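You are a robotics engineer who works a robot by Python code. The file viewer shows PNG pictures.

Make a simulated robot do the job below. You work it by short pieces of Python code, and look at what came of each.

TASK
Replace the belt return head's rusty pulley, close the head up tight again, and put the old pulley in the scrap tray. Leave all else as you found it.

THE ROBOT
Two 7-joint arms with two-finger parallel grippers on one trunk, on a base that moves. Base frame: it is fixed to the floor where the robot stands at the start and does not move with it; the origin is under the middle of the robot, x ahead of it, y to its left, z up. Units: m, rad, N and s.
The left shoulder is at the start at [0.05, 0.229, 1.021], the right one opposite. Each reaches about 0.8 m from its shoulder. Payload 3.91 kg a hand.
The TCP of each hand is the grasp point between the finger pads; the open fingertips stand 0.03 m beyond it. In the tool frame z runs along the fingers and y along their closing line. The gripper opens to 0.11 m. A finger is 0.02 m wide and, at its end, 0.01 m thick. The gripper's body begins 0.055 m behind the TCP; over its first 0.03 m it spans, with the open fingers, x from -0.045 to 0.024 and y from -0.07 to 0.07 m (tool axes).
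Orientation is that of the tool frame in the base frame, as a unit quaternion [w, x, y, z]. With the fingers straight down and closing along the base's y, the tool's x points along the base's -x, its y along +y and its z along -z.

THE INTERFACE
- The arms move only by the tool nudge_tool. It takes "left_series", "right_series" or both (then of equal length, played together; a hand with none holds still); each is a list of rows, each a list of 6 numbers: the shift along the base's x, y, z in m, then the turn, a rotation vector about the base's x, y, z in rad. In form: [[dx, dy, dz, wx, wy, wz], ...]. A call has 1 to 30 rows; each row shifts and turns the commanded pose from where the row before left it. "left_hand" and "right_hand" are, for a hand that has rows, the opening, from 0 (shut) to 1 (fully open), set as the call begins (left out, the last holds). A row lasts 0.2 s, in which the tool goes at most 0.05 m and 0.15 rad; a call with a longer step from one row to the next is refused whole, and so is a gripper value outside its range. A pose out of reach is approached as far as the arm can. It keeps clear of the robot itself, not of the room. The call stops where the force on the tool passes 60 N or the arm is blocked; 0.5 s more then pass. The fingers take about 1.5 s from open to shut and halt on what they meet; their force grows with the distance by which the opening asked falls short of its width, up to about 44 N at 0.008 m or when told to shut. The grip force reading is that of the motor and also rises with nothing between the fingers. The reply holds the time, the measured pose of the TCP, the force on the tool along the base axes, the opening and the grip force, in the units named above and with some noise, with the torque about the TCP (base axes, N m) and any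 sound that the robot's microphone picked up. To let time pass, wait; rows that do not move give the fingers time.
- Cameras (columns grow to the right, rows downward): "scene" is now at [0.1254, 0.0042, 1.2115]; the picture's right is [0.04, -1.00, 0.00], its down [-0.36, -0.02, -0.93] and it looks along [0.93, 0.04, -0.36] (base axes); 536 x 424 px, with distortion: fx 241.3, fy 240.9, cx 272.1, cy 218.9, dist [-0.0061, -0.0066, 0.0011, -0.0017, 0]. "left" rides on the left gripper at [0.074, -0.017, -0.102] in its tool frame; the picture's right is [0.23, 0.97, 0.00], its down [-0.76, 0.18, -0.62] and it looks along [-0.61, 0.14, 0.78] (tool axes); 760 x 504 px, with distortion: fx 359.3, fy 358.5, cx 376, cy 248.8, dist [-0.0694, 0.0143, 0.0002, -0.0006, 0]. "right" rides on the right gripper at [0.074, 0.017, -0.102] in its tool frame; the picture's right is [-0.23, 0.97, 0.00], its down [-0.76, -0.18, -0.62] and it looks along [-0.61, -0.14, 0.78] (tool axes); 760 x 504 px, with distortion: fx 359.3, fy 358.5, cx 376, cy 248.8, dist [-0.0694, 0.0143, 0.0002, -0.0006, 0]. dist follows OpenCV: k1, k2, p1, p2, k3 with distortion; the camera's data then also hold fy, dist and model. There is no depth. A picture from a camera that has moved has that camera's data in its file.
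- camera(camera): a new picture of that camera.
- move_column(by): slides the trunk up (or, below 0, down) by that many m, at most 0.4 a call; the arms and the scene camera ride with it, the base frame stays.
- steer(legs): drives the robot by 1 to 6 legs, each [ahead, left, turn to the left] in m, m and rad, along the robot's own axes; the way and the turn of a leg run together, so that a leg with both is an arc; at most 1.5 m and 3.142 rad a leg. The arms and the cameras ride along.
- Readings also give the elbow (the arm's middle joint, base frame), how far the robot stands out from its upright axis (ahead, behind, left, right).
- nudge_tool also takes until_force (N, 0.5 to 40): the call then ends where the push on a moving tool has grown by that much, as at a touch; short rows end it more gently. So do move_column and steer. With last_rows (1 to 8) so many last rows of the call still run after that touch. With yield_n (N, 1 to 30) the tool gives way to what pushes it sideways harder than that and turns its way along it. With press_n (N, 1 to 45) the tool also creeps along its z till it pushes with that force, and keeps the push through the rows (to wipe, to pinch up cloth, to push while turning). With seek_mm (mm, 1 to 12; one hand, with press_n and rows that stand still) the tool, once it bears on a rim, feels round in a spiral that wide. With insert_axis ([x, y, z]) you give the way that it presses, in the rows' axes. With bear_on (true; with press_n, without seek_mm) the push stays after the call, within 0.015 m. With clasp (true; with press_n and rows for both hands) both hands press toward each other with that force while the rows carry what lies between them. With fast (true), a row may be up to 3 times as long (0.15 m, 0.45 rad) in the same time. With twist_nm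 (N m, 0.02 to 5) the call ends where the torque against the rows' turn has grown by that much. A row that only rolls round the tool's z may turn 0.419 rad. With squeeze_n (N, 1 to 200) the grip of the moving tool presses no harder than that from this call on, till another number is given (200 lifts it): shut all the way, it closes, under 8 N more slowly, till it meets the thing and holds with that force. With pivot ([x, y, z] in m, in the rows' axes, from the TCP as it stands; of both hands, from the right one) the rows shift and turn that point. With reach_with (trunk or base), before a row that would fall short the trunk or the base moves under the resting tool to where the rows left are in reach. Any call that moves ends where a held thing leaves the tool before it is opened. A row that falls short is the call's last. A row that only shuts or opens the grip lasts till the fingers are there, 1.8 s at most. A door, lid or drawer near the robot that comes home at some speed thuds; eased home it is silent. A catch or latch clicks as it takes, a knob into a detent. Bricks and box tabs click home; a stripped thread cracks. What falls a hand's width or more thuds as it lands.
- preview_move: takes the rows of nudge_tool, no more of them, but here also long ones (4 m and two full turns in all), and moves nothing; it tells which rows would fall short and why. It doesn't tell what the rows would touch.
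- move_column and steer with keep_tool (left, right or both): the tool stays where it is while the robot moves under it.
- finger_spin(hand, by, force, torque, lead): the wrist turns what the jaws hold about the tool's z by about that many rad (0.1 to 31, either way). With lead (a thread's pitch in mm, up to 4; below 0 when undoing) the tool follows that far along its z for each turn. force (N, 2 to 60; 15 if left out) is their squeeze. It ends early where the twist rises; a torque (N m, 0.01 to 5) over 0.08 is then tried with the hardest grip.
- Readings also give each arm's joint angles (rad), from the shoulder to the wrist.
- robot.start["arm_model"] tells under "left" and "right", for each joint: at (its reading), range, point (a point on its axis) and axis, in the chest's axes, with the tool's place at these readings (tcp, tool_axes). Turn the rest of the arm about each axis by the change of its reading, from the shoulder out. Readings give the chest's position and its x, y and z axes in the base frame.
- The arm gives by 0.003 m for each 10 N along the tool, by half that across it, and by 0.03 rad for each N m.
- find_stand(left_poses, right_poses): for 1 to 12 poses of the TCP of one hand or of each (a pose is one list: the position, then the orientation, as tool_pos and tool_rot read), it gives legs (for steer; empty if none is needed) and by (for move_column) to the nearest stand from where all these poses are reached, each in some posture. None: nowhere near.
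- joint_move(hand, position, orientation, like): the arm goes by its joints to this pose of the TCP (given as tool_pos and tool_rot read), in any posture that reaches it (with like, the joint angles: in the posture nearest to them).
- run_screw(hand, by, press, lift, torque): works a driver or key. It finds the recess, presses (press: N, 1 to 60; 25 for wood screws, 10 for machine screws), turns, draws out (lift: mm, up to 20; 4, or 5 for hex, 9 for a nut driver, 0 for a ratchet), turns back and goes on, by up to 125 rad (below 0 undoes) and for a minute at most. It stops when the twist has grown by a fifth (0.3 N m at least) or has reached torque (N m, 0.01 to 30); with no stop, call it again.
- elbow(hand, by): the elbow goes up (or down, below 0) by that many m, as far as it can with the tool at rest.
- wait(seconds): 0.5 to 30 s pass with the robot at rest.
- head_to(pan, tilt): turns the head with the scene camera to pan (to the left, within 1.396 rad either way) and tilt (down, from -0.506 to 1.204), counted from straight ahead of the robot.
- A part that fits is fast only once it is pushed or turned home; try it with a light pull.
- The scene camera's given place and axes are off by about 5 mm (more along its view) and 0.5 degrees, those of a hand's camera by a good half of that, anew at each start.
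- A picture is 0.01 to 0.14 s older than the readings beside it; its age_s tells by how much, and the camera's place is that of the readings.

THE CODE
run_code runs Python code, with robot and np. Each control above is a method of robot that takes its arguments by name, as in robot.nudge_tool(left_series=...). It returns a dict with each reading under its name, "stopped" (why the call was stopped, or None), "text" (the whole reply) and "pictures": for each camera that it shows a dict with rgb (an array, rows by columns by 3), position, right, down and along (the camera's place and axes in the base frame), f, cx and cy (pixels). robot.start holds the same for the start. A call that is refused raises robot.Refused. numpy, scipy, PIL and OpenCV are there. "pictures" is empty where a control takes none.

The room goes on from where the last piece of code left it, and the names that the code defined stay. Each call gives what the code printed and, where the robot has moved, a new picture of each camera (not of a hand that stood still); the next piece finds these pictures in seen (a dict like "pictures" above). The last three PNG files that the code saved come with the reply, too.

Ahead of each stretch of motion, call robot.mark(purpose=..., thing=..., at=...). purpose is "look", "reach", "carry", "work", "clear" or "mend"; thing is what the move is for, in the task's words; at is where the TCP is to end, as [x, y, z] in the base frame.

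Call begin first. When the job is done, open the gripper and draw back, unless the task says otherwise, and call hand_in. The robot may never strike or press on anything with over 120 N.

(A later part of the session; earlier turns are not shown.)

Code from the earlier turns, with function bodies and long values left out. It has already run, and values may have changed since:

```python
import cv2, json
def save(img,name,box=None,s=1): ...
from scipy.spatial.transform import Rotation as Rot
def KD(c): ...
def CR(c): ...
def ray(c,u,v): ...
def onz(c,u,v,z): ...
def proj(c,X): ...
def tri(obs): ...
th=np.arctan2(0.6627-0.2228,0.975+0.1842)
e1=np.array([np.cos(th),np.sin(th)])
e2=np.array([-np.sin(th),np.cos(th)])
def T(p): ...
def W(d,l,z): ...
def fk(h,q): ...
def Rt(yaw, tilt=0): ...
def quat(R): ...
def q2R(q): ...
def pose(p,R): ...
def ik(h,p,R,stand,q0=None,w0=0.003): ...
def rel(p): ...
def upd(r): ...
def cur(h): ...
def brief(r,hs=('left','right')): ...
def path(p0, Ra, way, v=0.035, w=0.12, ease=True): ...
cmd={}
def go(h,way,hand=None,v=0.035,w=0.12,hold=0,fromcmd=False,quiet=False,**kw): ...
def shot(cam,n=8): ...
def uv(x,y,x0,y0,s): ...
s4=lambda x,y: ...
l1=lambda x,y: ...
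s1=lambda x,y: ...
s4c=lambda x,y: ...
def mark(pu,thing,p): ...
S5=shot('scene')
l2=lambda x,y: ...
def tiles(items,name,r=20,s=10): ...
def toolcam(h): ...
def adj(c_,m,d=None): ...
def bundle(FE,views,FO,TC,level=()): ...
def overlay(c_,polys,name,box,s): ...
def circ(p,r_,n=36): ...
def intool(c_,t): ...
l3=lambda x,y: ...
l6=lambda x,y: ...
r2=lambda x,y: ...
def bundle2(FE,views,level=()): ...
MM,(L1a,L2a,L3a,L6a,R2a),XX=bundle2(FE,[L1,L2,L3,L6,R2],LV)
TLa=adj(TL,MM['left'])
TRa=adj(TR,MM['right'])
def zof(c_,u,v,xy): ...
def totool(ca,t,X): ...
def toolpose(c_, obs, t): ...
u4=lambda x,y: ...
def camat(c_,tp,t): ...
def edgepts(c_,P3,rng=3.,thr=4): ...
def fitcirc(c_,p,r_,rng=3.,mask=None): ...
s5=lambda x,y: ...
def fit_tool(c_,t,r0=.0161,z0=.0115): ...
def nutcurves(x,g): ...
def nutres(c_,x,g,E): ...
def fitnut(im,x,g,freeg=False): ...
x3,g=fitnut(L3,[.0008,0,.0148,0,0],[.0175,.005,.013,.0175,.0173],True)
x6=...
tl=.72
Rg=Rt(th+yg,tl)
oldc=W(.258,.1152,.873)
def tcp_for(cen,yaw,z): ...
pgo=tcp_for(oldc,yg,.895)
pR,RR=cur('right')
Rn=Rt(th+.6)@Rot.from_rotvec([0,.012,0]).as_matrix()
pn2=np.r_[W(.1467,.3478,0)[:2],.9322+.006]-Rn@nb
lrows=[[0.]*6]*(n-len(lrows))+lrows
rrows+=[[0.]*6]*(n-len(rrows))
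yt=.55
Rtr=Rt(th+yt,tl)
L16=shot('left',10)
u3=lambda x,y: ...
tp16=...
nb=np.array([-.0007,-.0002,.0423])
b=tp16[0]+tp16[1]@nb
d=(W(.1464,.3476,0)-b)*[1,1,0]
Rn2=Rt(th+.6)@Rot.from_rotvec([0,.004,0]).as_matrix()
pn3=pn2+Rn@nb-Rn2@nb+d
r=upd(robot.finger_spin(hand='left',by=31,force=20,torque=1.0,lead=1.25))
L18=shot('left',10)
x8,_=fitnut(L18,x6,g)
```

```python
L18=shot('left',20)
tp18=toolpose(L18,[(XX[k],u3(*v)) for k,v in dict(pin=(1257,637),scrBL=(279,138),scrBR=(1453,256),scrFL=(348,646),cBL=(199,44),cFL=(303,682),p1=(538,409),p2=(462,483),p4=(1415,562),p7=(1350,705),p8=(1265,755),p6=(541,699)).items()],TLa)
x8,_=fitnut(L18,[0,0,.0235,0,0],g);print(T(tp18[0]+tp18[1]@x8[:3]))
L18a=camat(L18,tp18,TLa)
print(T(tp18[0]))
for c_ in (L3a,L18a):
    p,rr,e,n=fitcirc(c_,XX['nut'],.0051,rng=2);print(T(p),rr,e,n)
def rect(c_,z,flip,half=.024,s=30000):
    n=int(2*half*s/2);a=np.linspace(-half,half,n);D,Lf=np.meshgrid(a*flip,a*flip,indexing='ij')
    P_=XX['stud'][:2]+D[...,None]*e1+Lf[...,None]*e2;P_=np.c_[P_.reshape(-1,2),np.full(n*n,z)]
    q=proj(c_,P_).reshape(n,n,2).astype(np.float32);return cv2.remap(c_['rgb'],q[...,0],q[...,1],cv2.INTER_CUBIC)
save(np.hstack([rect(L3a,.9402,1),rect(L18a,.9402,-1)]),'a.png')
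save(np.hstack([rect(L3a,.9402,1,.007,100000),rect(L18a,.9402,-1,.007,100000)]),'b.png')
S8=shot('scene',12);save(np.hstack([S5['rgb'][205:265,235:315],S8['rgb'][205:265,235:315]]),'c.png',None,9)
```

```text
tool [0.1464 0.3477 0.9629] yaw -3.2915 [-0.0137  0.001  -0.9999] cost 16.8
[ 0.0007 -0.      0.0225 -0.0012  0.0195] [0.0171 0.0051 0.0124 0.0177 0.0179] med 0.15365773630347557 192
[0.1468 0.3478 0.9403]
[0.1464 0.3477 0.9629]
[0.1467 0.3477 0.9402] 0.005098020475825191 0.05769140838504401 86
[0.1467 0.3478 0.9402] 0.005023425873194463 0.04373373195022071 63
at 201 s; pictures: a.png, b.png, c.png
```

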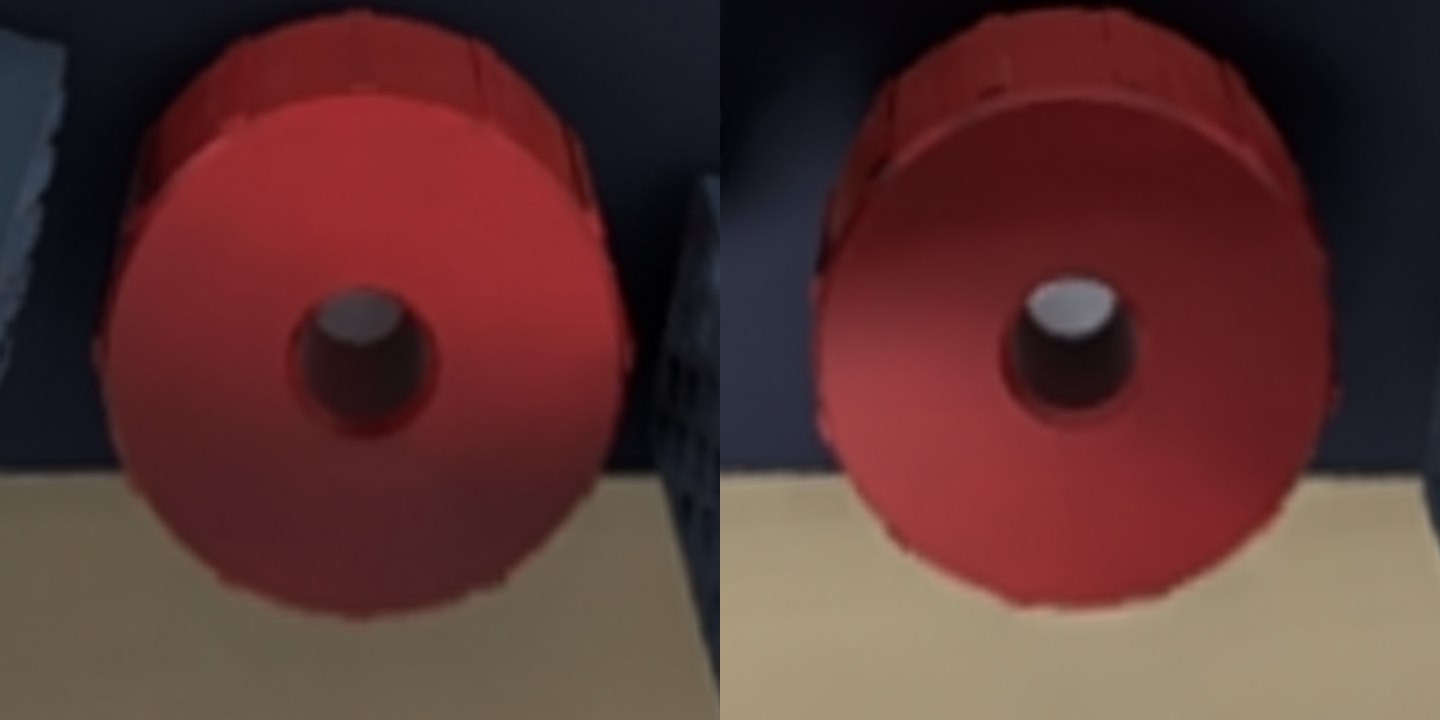

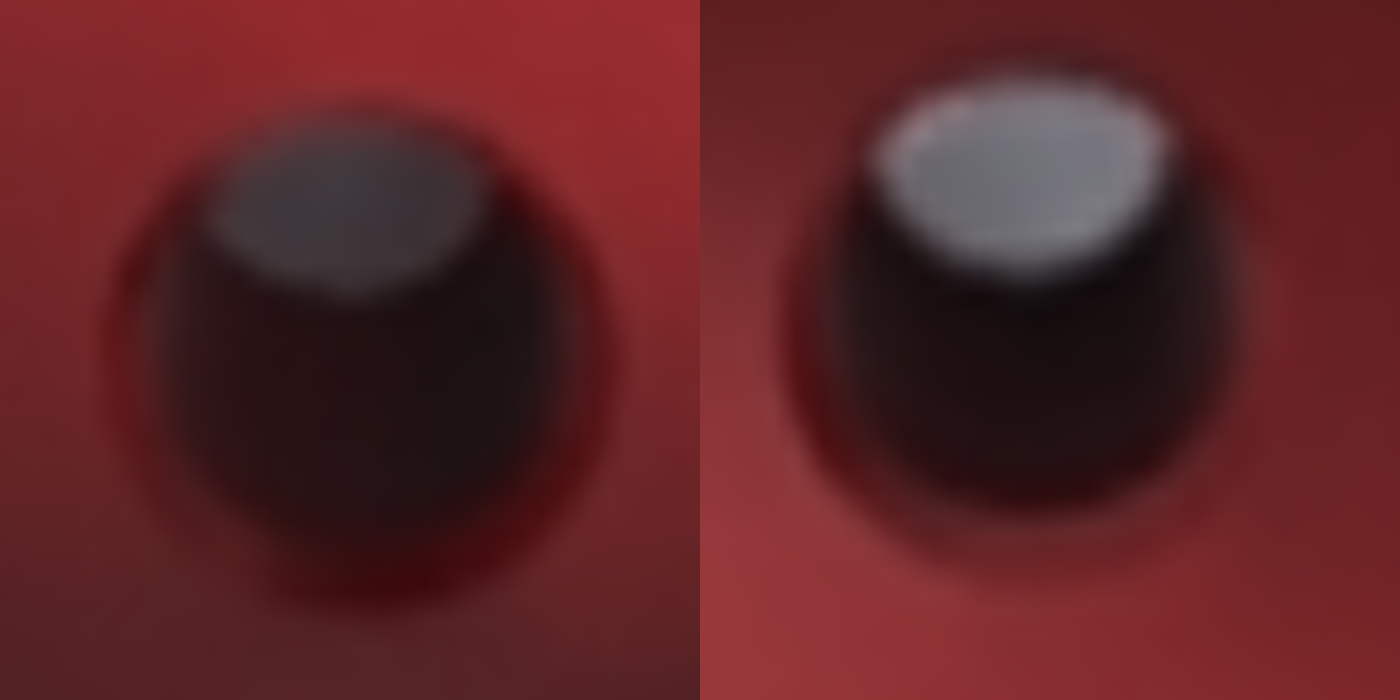

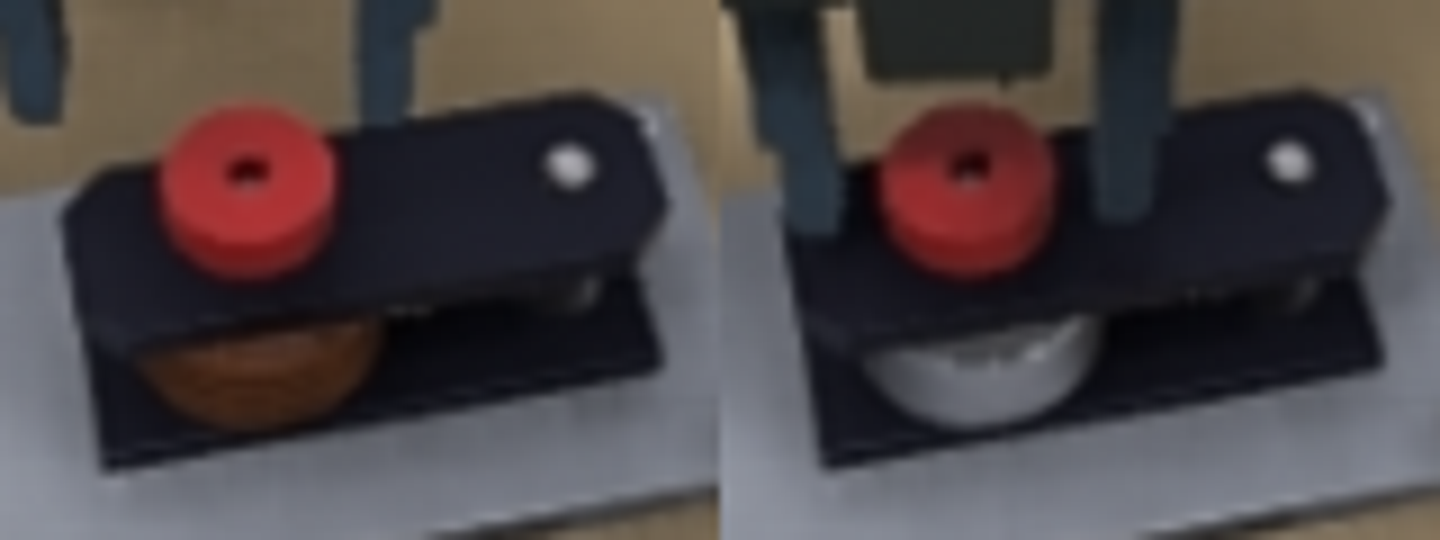

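```python
pt=W(.1467,.3478,.955);yw=-3.293
mark("work","thumb nut of the belt return head",pt)
r=go('left',[(pt,Rt(th+yw))],v=.005,hand=0.40)
r=upd(robot.nudge_tool(left_series=[[0.]*6],left_hand=0,squeeze_n=200));brief(r,('left',))
L19=shot('left',10);fitnut(L19,[0,0,.015,0,0],g)
if np.linalg.norm(r['left_ft_force'])<15:
    r=upd(robot.nudge_tool(left_series=[[0,0,0,0,0,-.035]]*10,twist_nm=0.9));brief(r,('left',))
L20=shot('left',10)
save(np.hstack([rect(adj(L19,MM['left']),.9402,-1),rect(adj(L20,MM['left']),.9402,-1)]),'a.png')
```

```text
t 201.7 stopped: None
left T [0.1456 0.3465 0.9528] yaw -3.294 z [-0.002  -0.0002 -1.    ] F [0.1, -1.3, -0.3] M [0.02, 0.01, 0.0] w 0.0436 g 0.0 q [1.379, -0.108, -1.442, 1.566, 1.379, -1.717, -1.838] elb [0.0898 0.6387 1.1045]
  >> left joints allow a turn about the tool's z of: [1.047, -4.887]
t 202.3 stopped: None
left T [0.1461 0.3489 0.9542] yaw -3.288 z [-0.0002  0.002  -1.    ] F [-0.7, 2.2, 0.1] M [0.04, 0.0, 0.07] w 0.0337 g 43.9 q [1.379, -0.106, -1.442, 1.567, 1.377, -1.719, -1.838] elb [0.0898 0.6387 1.1045]
  >> left joints allow a turn about the tool's z of: [1.047, -4.887]
[ 0.001  -0.0002  0.0125  0.0003  0.0631] [0.0171 0.0051 0.0124 0.0177 0.0179] med 0.3793601679463865 212
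t 205.4 stopped: None
left T [0.1472 0.3476 0.953 ] yaw 2.655 z [-0.002   0.0001 -1.    ] F [-0.9, 2.6, -0.9] M [0.14, 0.04, 0.32] w 0.0336 g 43.5 q [1.393, -0.105, -1.454, 1.564, 1.393, -1.703, -2.176] elb [0.0933 0.6419 1.1067]
  >> left joints allow a turn about the tool's z of: [0.698, -5.236]
at 205 s; pictures: scene, left, a.png
```

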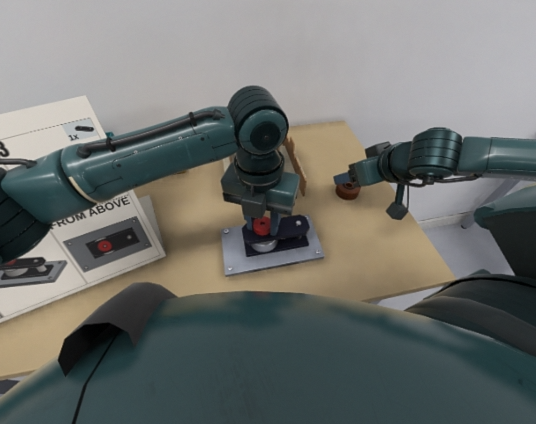

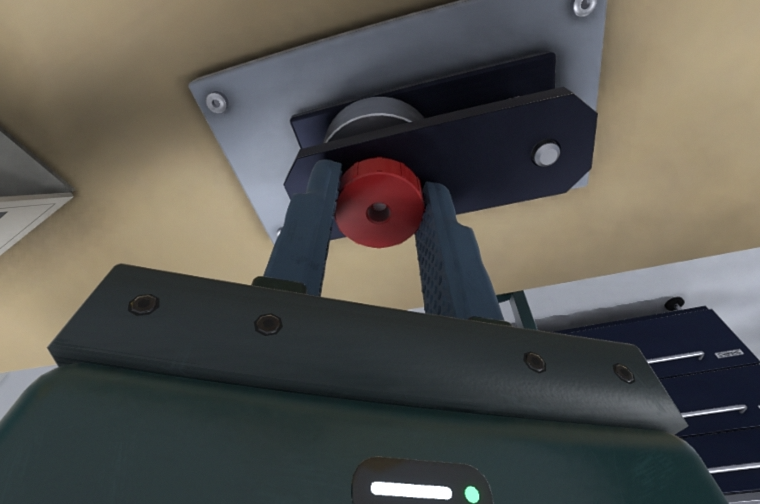

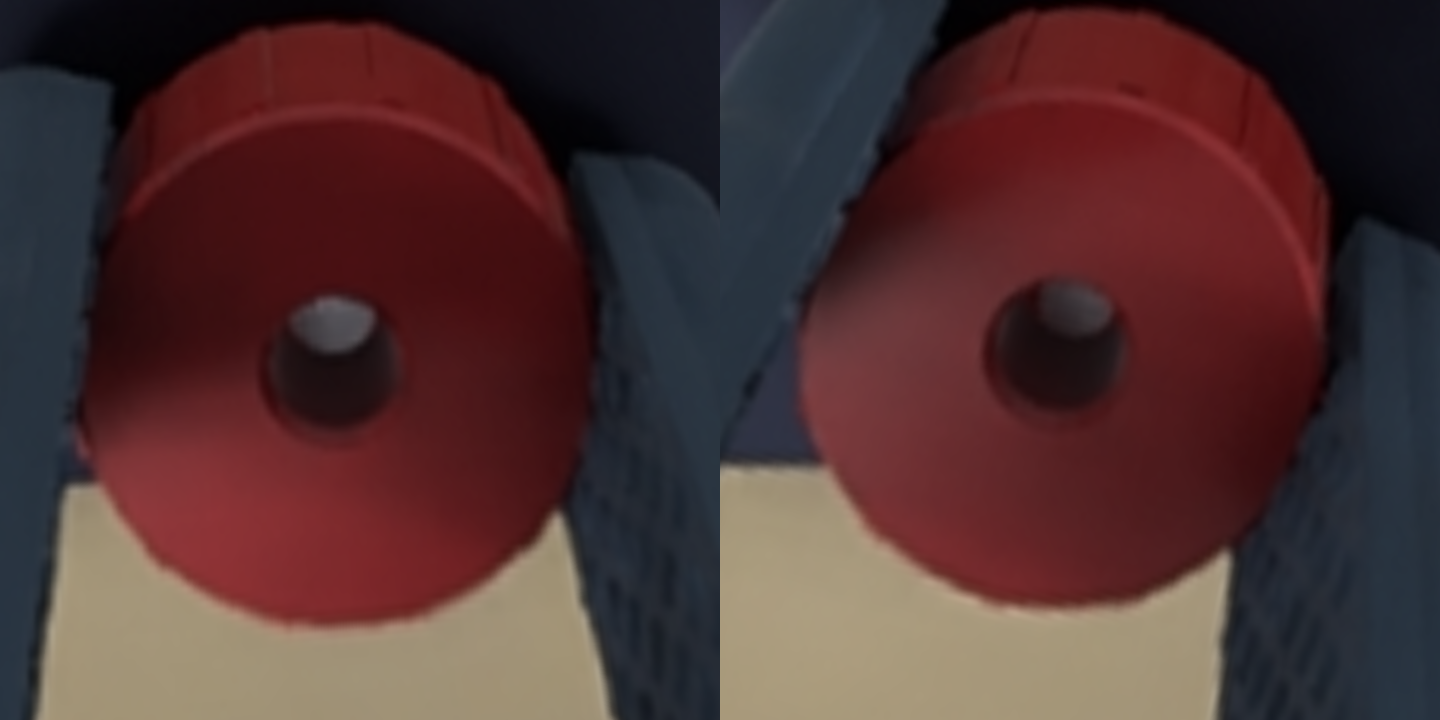

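```python
print('board foot',[T(onz(L2a,u,v,.863)) for u,v in [(604,316),(690,301)]],T(onz(L1a,668,168,.863)),T(onz(L3a,715,331,.863)))
R19=shot('right',8);R19a=adj(R19,MM['right']);p,rr,e,n=fitcirc(R19a,onz(R19a,366,131,.8848),.0161,rng=3);print(T(p),rr,e,n,totool(R19a,TRa,p))
pL,RL=cur('left')
mark("clear","thumb nut of the belt return head",W(.02,.56,1.05))
r=upd(robot.nudge_tool(left_series=[[0.]*6],left_hand=0.5))
lrows=path(pL,RL,[(pL+[0,0,.04],RL),(W(.115,.39,1.025),RL),(W(.02,.56,1.05),RL)],v=.03)
rrows=path(cmd['right'][0],Rg,[(pgo,Rg)],v=.008)
rrows=[[0.]*6]*(len(lrows)-len(rrows))+rrows
mark("reach","rusty pulley",pgo)
r=upd(robot.nudge_tool(left_series=lrows,right_series=rrows));brief(r);cmd['right']=(pgo,Rg)
R20=shot('right',8);R20a=adj(R20,MM['right'])
overlay(R20a,[circ(np.r_[oldc[:2],.8848],.0283),circ(np.r_[oldc[:2],.861],.0283)],'a.png',(230,80,530,330),4)
```

```text
board foot [array([0.3496, 0.5993, 0.863 ]), array([0.3263, 0.6849, 0.863 ])] [0.3455 0.6149 0.863 ] [0.3161 0.6646 0.863 ]
[0.257  0.115  0.8848] 0.01602673137609028 0.0635780547303573 90 [ 0.0209 -0.0007  0.049 ]
t 208.7 stopped: None
left T [0.0181 0.5589 1.051 ] yaw 2.647 z [ 0. -0. -1.] F [-0.4, -0.2, 0.2] M [0.0, -0.02, -0.03] w 0.0549 g 0.1 q [1.648, 0.661, -1.299, 2.405, 1.85, -1.735, -2.058] elb [0.0015 0.8527 1.187 ]
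right T [0.2411 0.113  0.8946] yaw 0.158 z [ 0.5758  0.3252 -0.7502] F [-0.1, 0.1, -0.1] M [0.0, 0.02, -0.03] w 0.0725 g 0.0 q [1.279, 1.611, -1.784, 2.299, -2.646, 0.785, -1.927] elb [-0.0588 -0.119   1.1545]
  >> left joints allow a turn about the tool's z of: [0.873, -5.934]
  >> right joints allow a turn about the tool's z of: [4.887, -1.047]
at 209 s; pictures: scene, right, left, a.png
```

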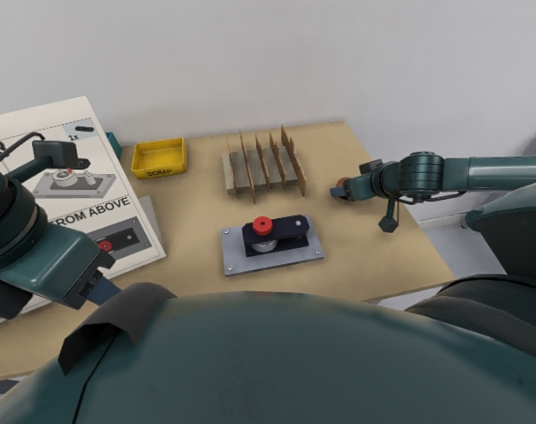

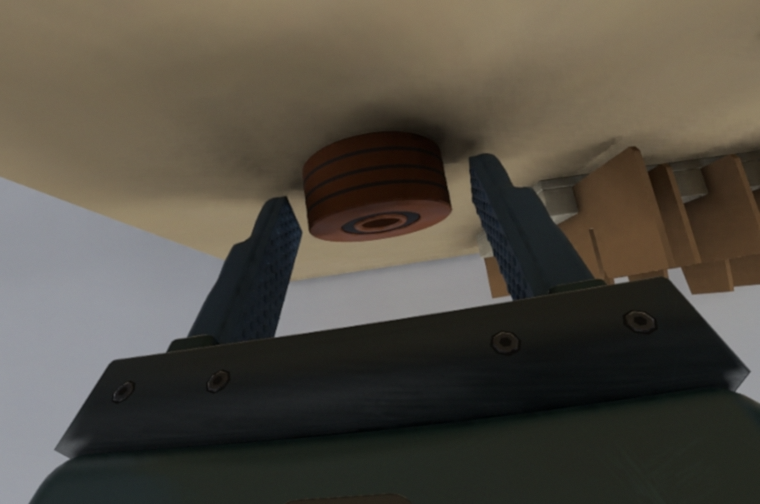

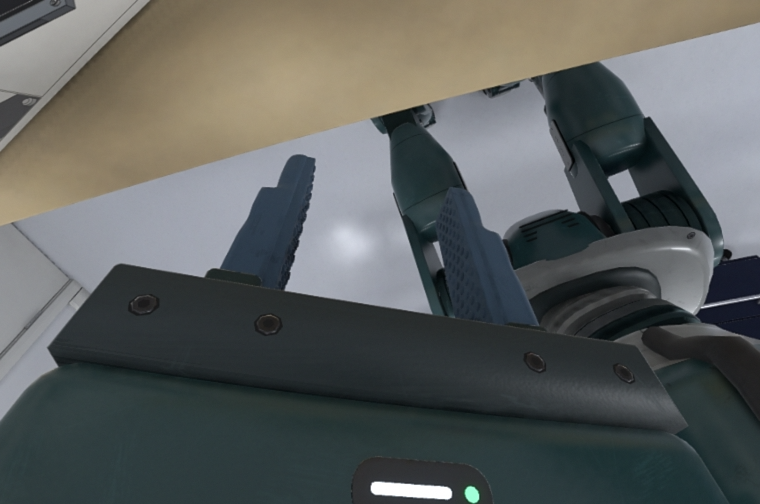

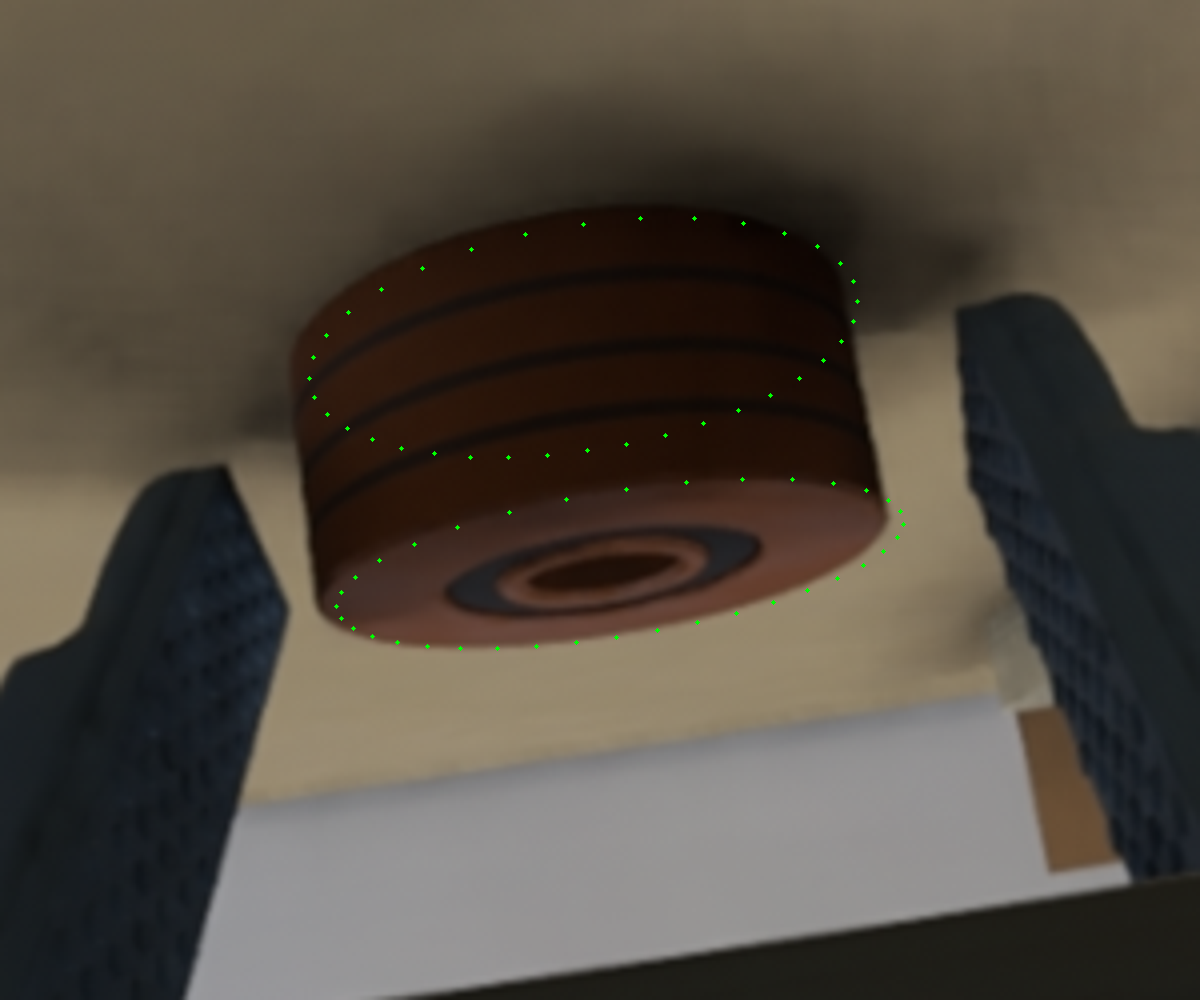

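```python
r=upd(robot.nudge_tool(right_series=[[0.]*6],right_hand=0,squeeze_n=30));brief(r,('right',))
ptr=tcp_for(W(.473,.573,0),yt,.897)
if abs(r['right_grip_width']-.056)<.003:
    mark("carry","rusty pulley",ptr+[0,0,.05])
    r=go('right',[(pgo+[0,0,.07],Rg),(W(.275,.14,1.015),Rg),(W(.375,.31,1.025),Rt(th+.38,tl)),(W(.445,.48,1.01),Rtr),(W(.458,.555,.98),Rtr),(ptr+[0,0,.05],Rtr)],v=.032,fromcmd=True)
    R21=shot('right',10);R21a=adj(R21,MM['right'])
    def seg(a,b,n=12): return np.linspace(a,b,n)
    tc=[W(.414,.506,.893),W(.414,.637,.893),W(.53,.64,.893),W(.53,.509,.893)]
    overlay(R21a,[seg(tc[i],tc[(i+1)%4]) for i in range(4)],'a.png',(100,0,660,330),2.5)
    S9=shot('scene');save(S9,'b.png',(60,40,300,220),5)
```

```text
t 210.1 stopped: None
right T [0.2412 0.113  0.8944] yaw 0.158 z [ 0.5758  0.3252 -0.7502] F [1.0, 0.5, 0.5] M [0.06, -0.04, 0.02] w 0.0562 g 26.1 q [1.278, 1.611, -1.784, 2.299, -2.648, 0.785, -1.927] elb [-0.0596 -0.119   1.1549]
  >> right joints allow a turn about the tool's z of: [4.887, -1.047]
t 214.8 stopped: None
right T [0.4583 0.5662 0.9479] yaw 0.553 z [ 0.4003  0.5252 -0.7509] F [0.5, -1.0, -1.8] M [-0.03, 0.0, 0.0] w 0.0562 g 25.8 q [1.426, 0.019, -1.541, 0.822, -2.086, 0.857, -2.534] elb [0.1741 0.2606 1.1151]
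  >> right joints allow a turn about the tool's z of: [5.934, -0.524]
at 215 s; pictures: scene, right, a.png, b.png
```

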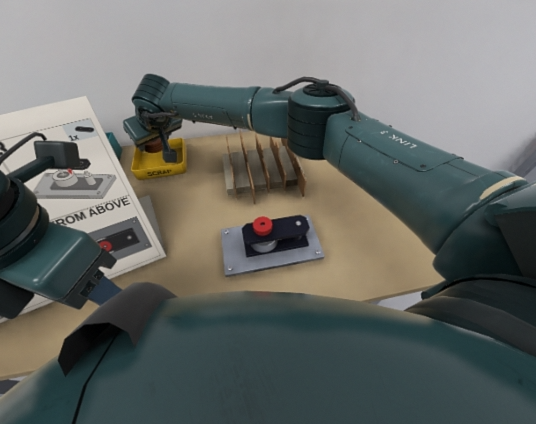

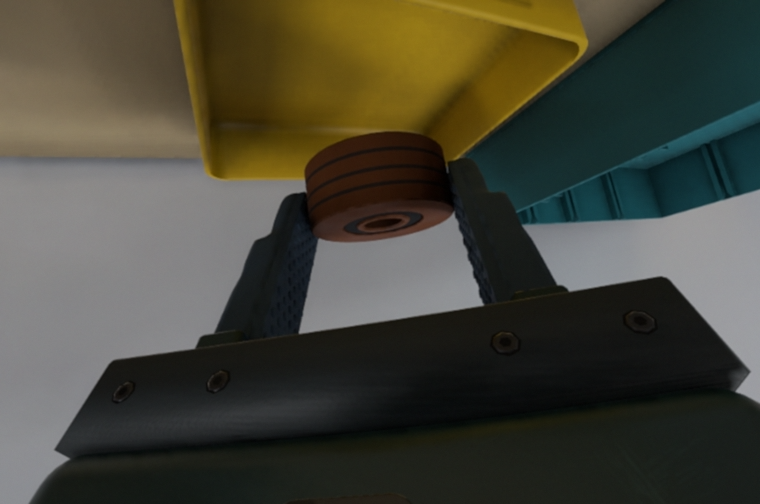

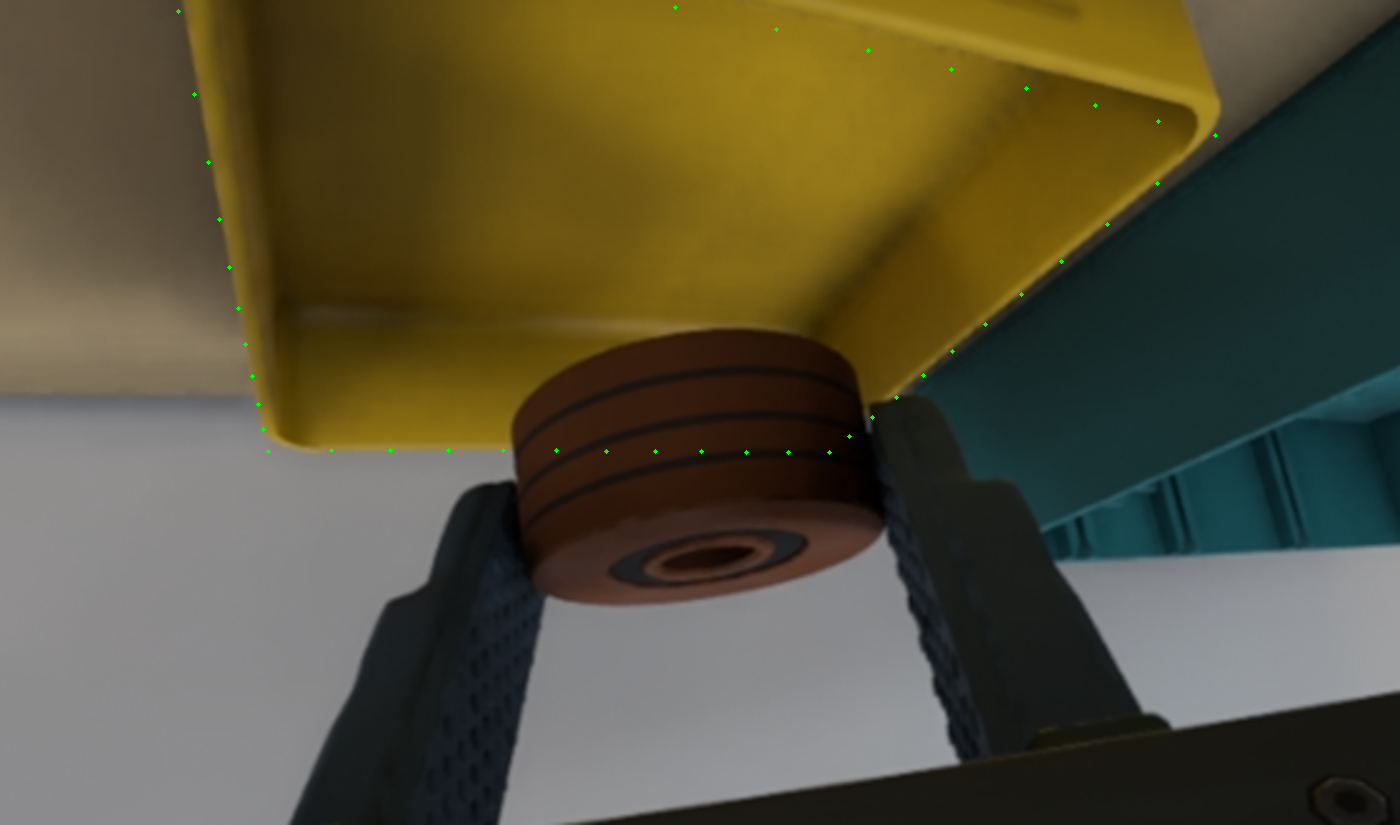

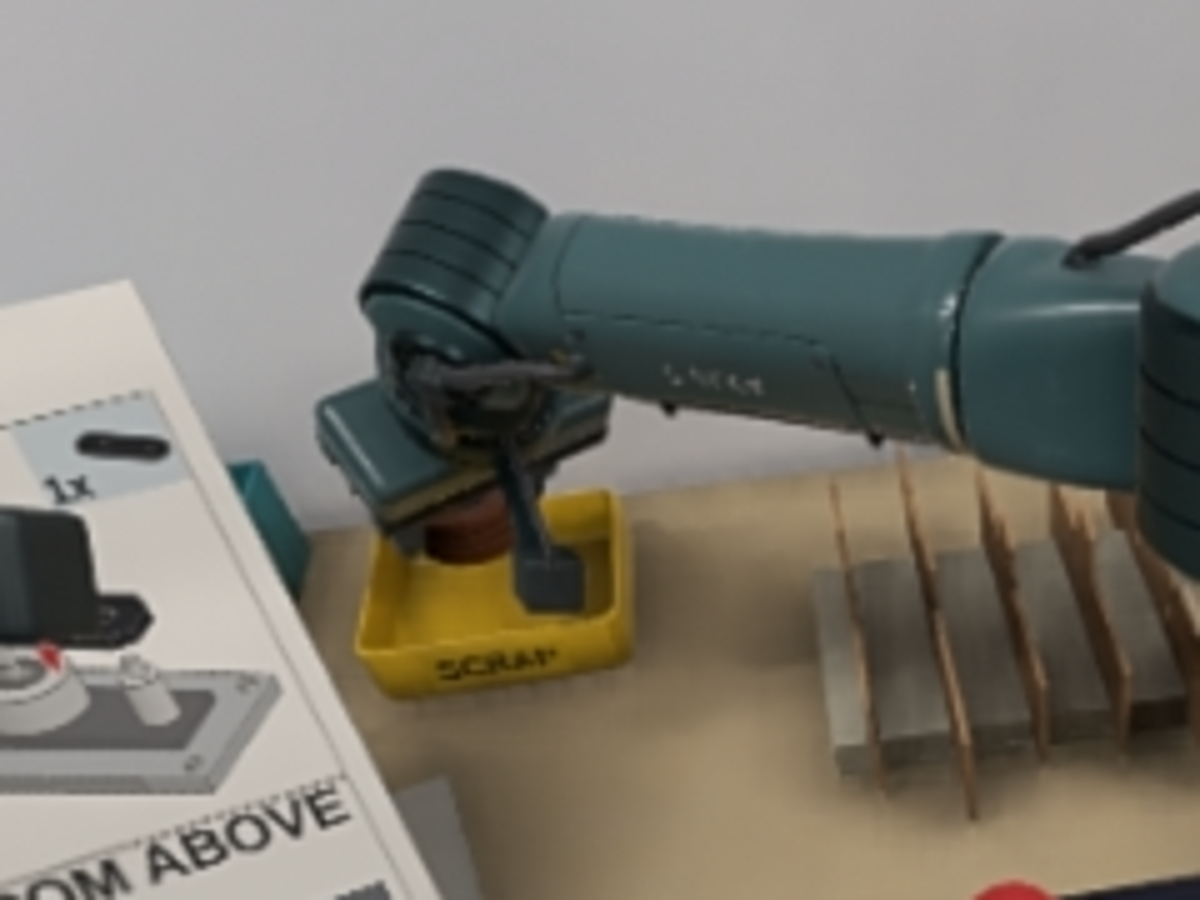

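```python
mark("carry","rusty pulley",ptr)
r=go('right',[(ptr+[0,0,-.005],Rtr)],v=.004,fromcmd=True,until_force=3.5)
S10=shot('scene');save(S10,'b.png',(100,90,220,200),8)
```

```text
t 218.2 stopped: stopped in row 15 (right hand): the force on the tool changed by as much as was asked; the commanded pose now lies on the row's line, as far along as the tool got
right T [0.4584 0.5652 0.899 ] yaw 0.554 z [ 0.4017  0.5257 -0.7498] F [-0.2, 0.1, -2.1] M [0.0, 0.05, 0.02] w 0.0562 g 25.8 q [1.349, -0.016, -1.573, 0.742, -2.114, 0.766, -2.538] elb [0.1682 0.268  1.095 ]
  >> right joints allow a turn about the tool's z of: [5.934, -0.524]
  >> stopped in row 15 (right hand): the force on the tool changed by as much as was asked; the commanded pose now lies on the row's line, as far along as the tool got
at 218 s; pictures: scene, right, b.png
```

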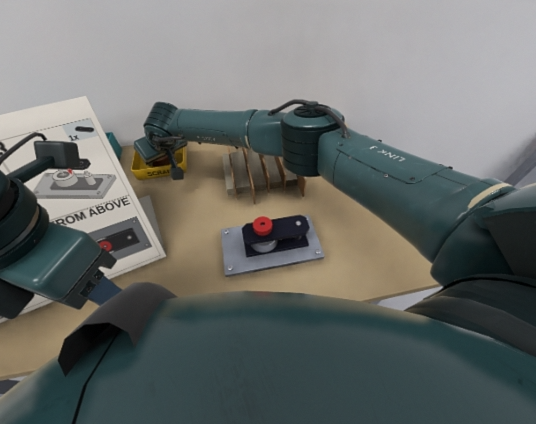

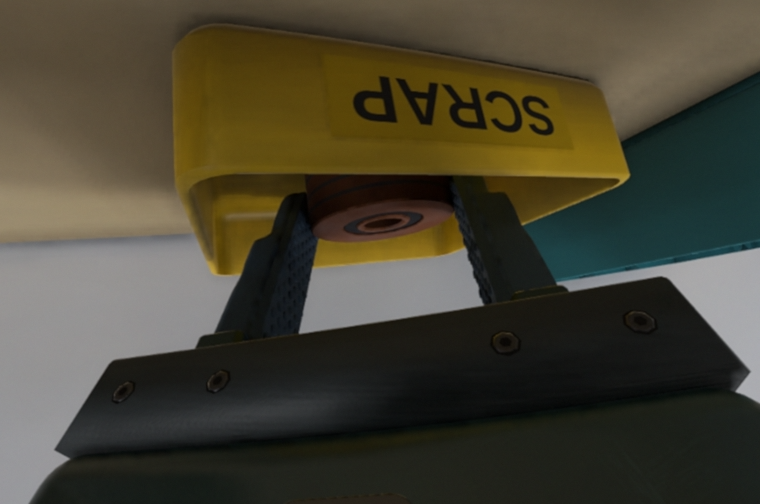

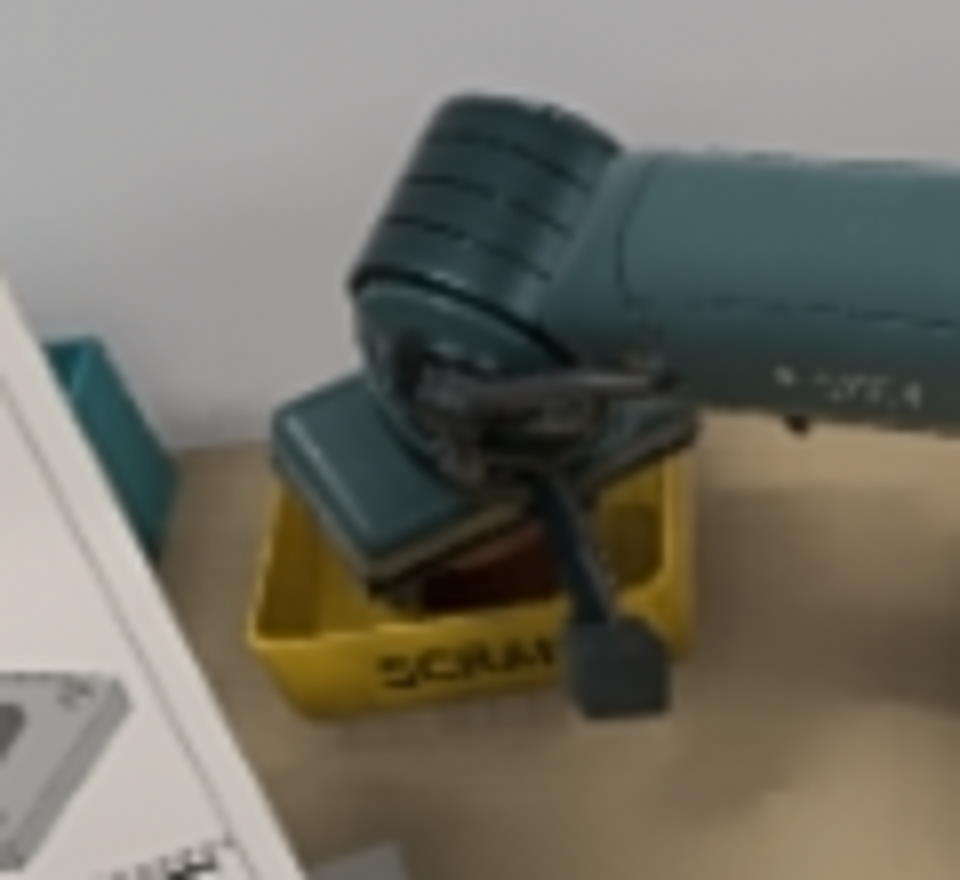

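```python
pe=W(.33,.25,1.08)
mark("clear","rusty pulley",pe)
r=upd(robot.nudge_tool(right_series=[[0.]*6],right_hand=0.59));brief(r,('right',))
p0=cur('right')[0]
r=go('right',[(p0+[0,0,.06],Rtr),(W(.452,.54,1.005),Rtr),(W(.425,.44,1.05),Rtr),(pe,Rt(th+.45,tl))],v=.032)
S11=shot('scene',12)
save(np.vstack([S5['rgb'][90:300,0:440],S11['rgb'][90:300,0:440]]),'a.png',None,3)
```

```text
t 218.8 stopped: None
right T [0.4587 0.5652 0.8993] yaw 0.554 z [ 0.4017  0.5257 -0.7498] F [0.4, -0.4, 1.3] M [0.03, -0.01, 0.02] w 0.0653 g 0.1 q [1.349, -0.016, -1.573, 0.74, -2.112, 0.766, -2.539] elb [0.1682 0.268  1.095 ]
  >> right joints allow a turn about the tool's z of: [5.934, -0.524]
t 222.1 stopped: None
right T [0.3297 0.2495 1.0807] yaw 0.455 z [ 0.4596  0.4751 -0.7503] F [0.8, 1.0, -0.7] M [-0.02, 0.0, 0.03] w 0.0653 g 0.1 q [1.625, 1.164, -1.422, 2.065, -1.918, 1.169, -2.428] elb [ 0.0658 -0.0597  1.1717]
  >> right joints allow a turn about the tool's z of: [5.934, -0.524]
at 222 s; pictures: scene, right, a.png
```

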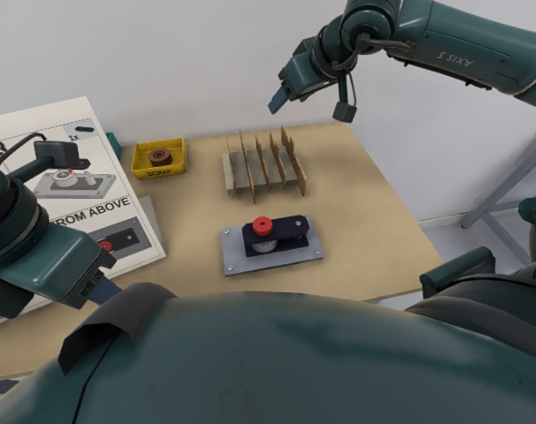

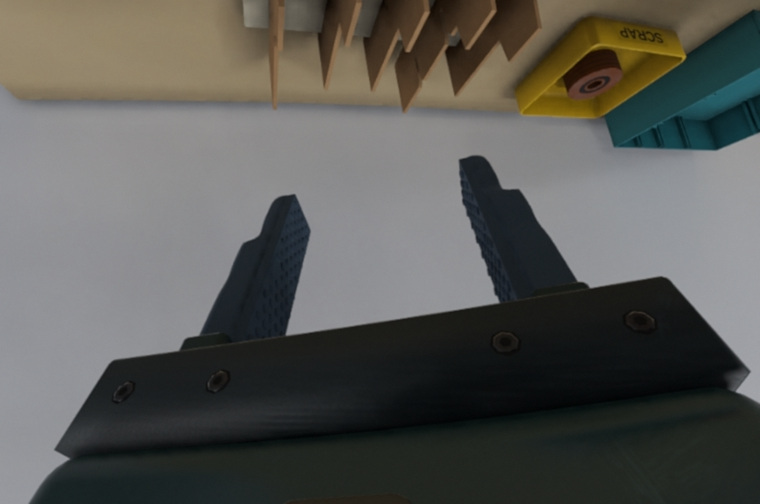

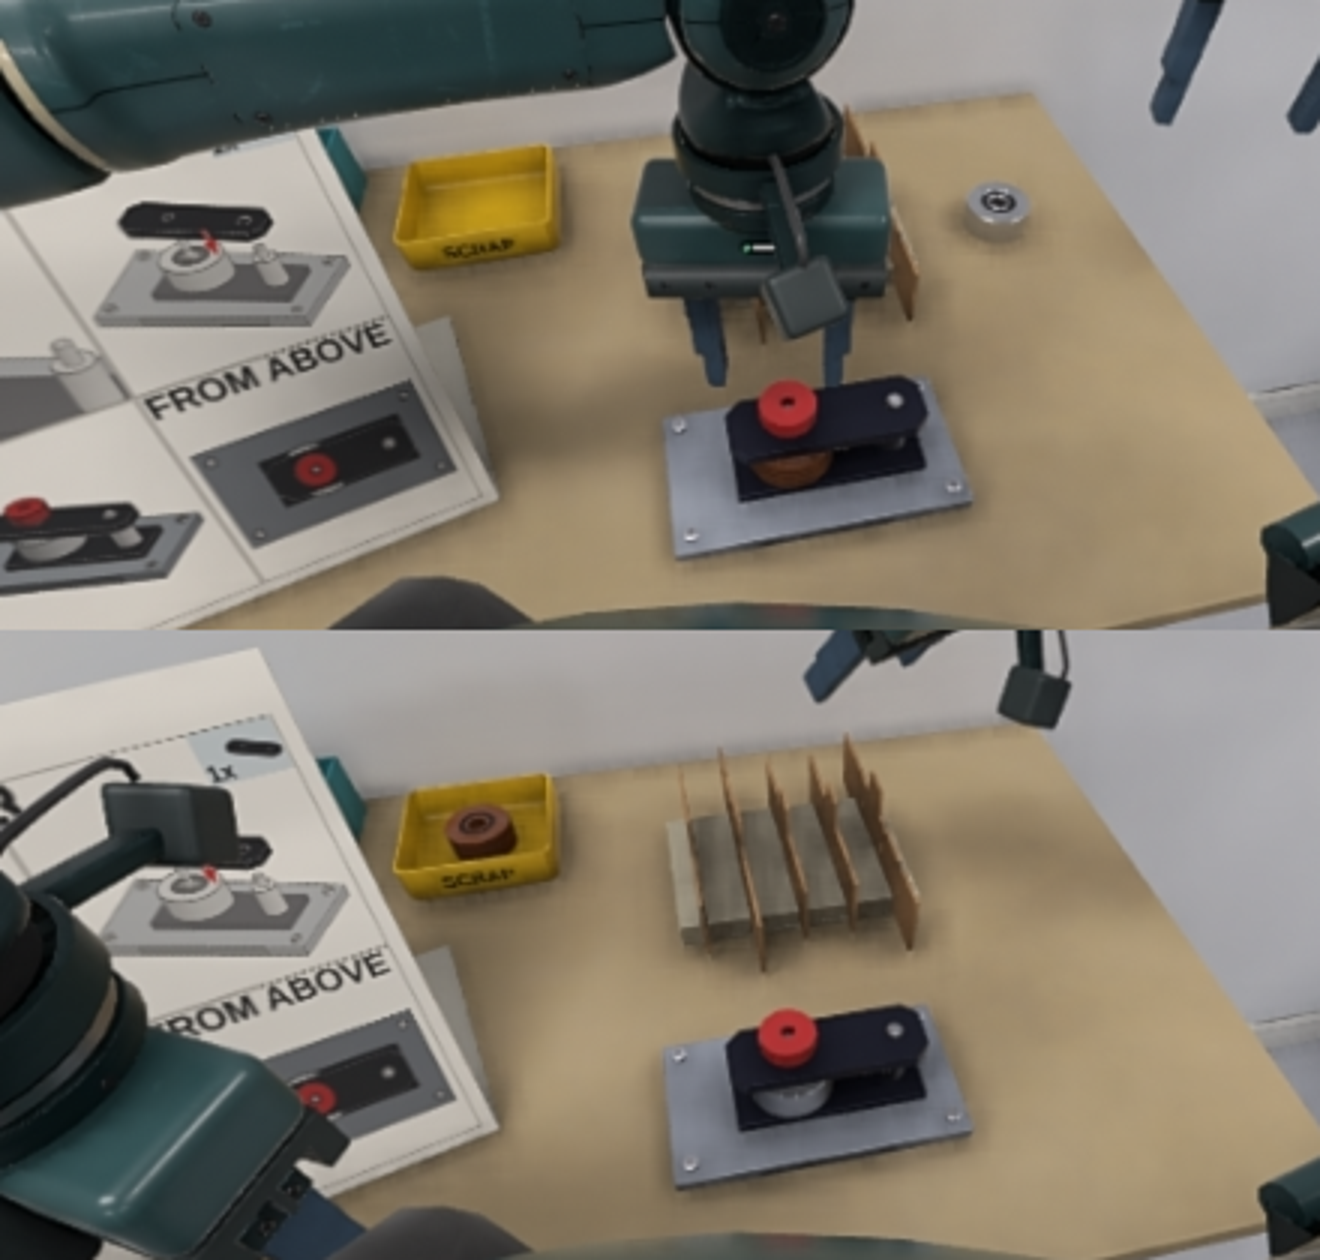

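Request:
hand_in()

```text
Handed in.
```

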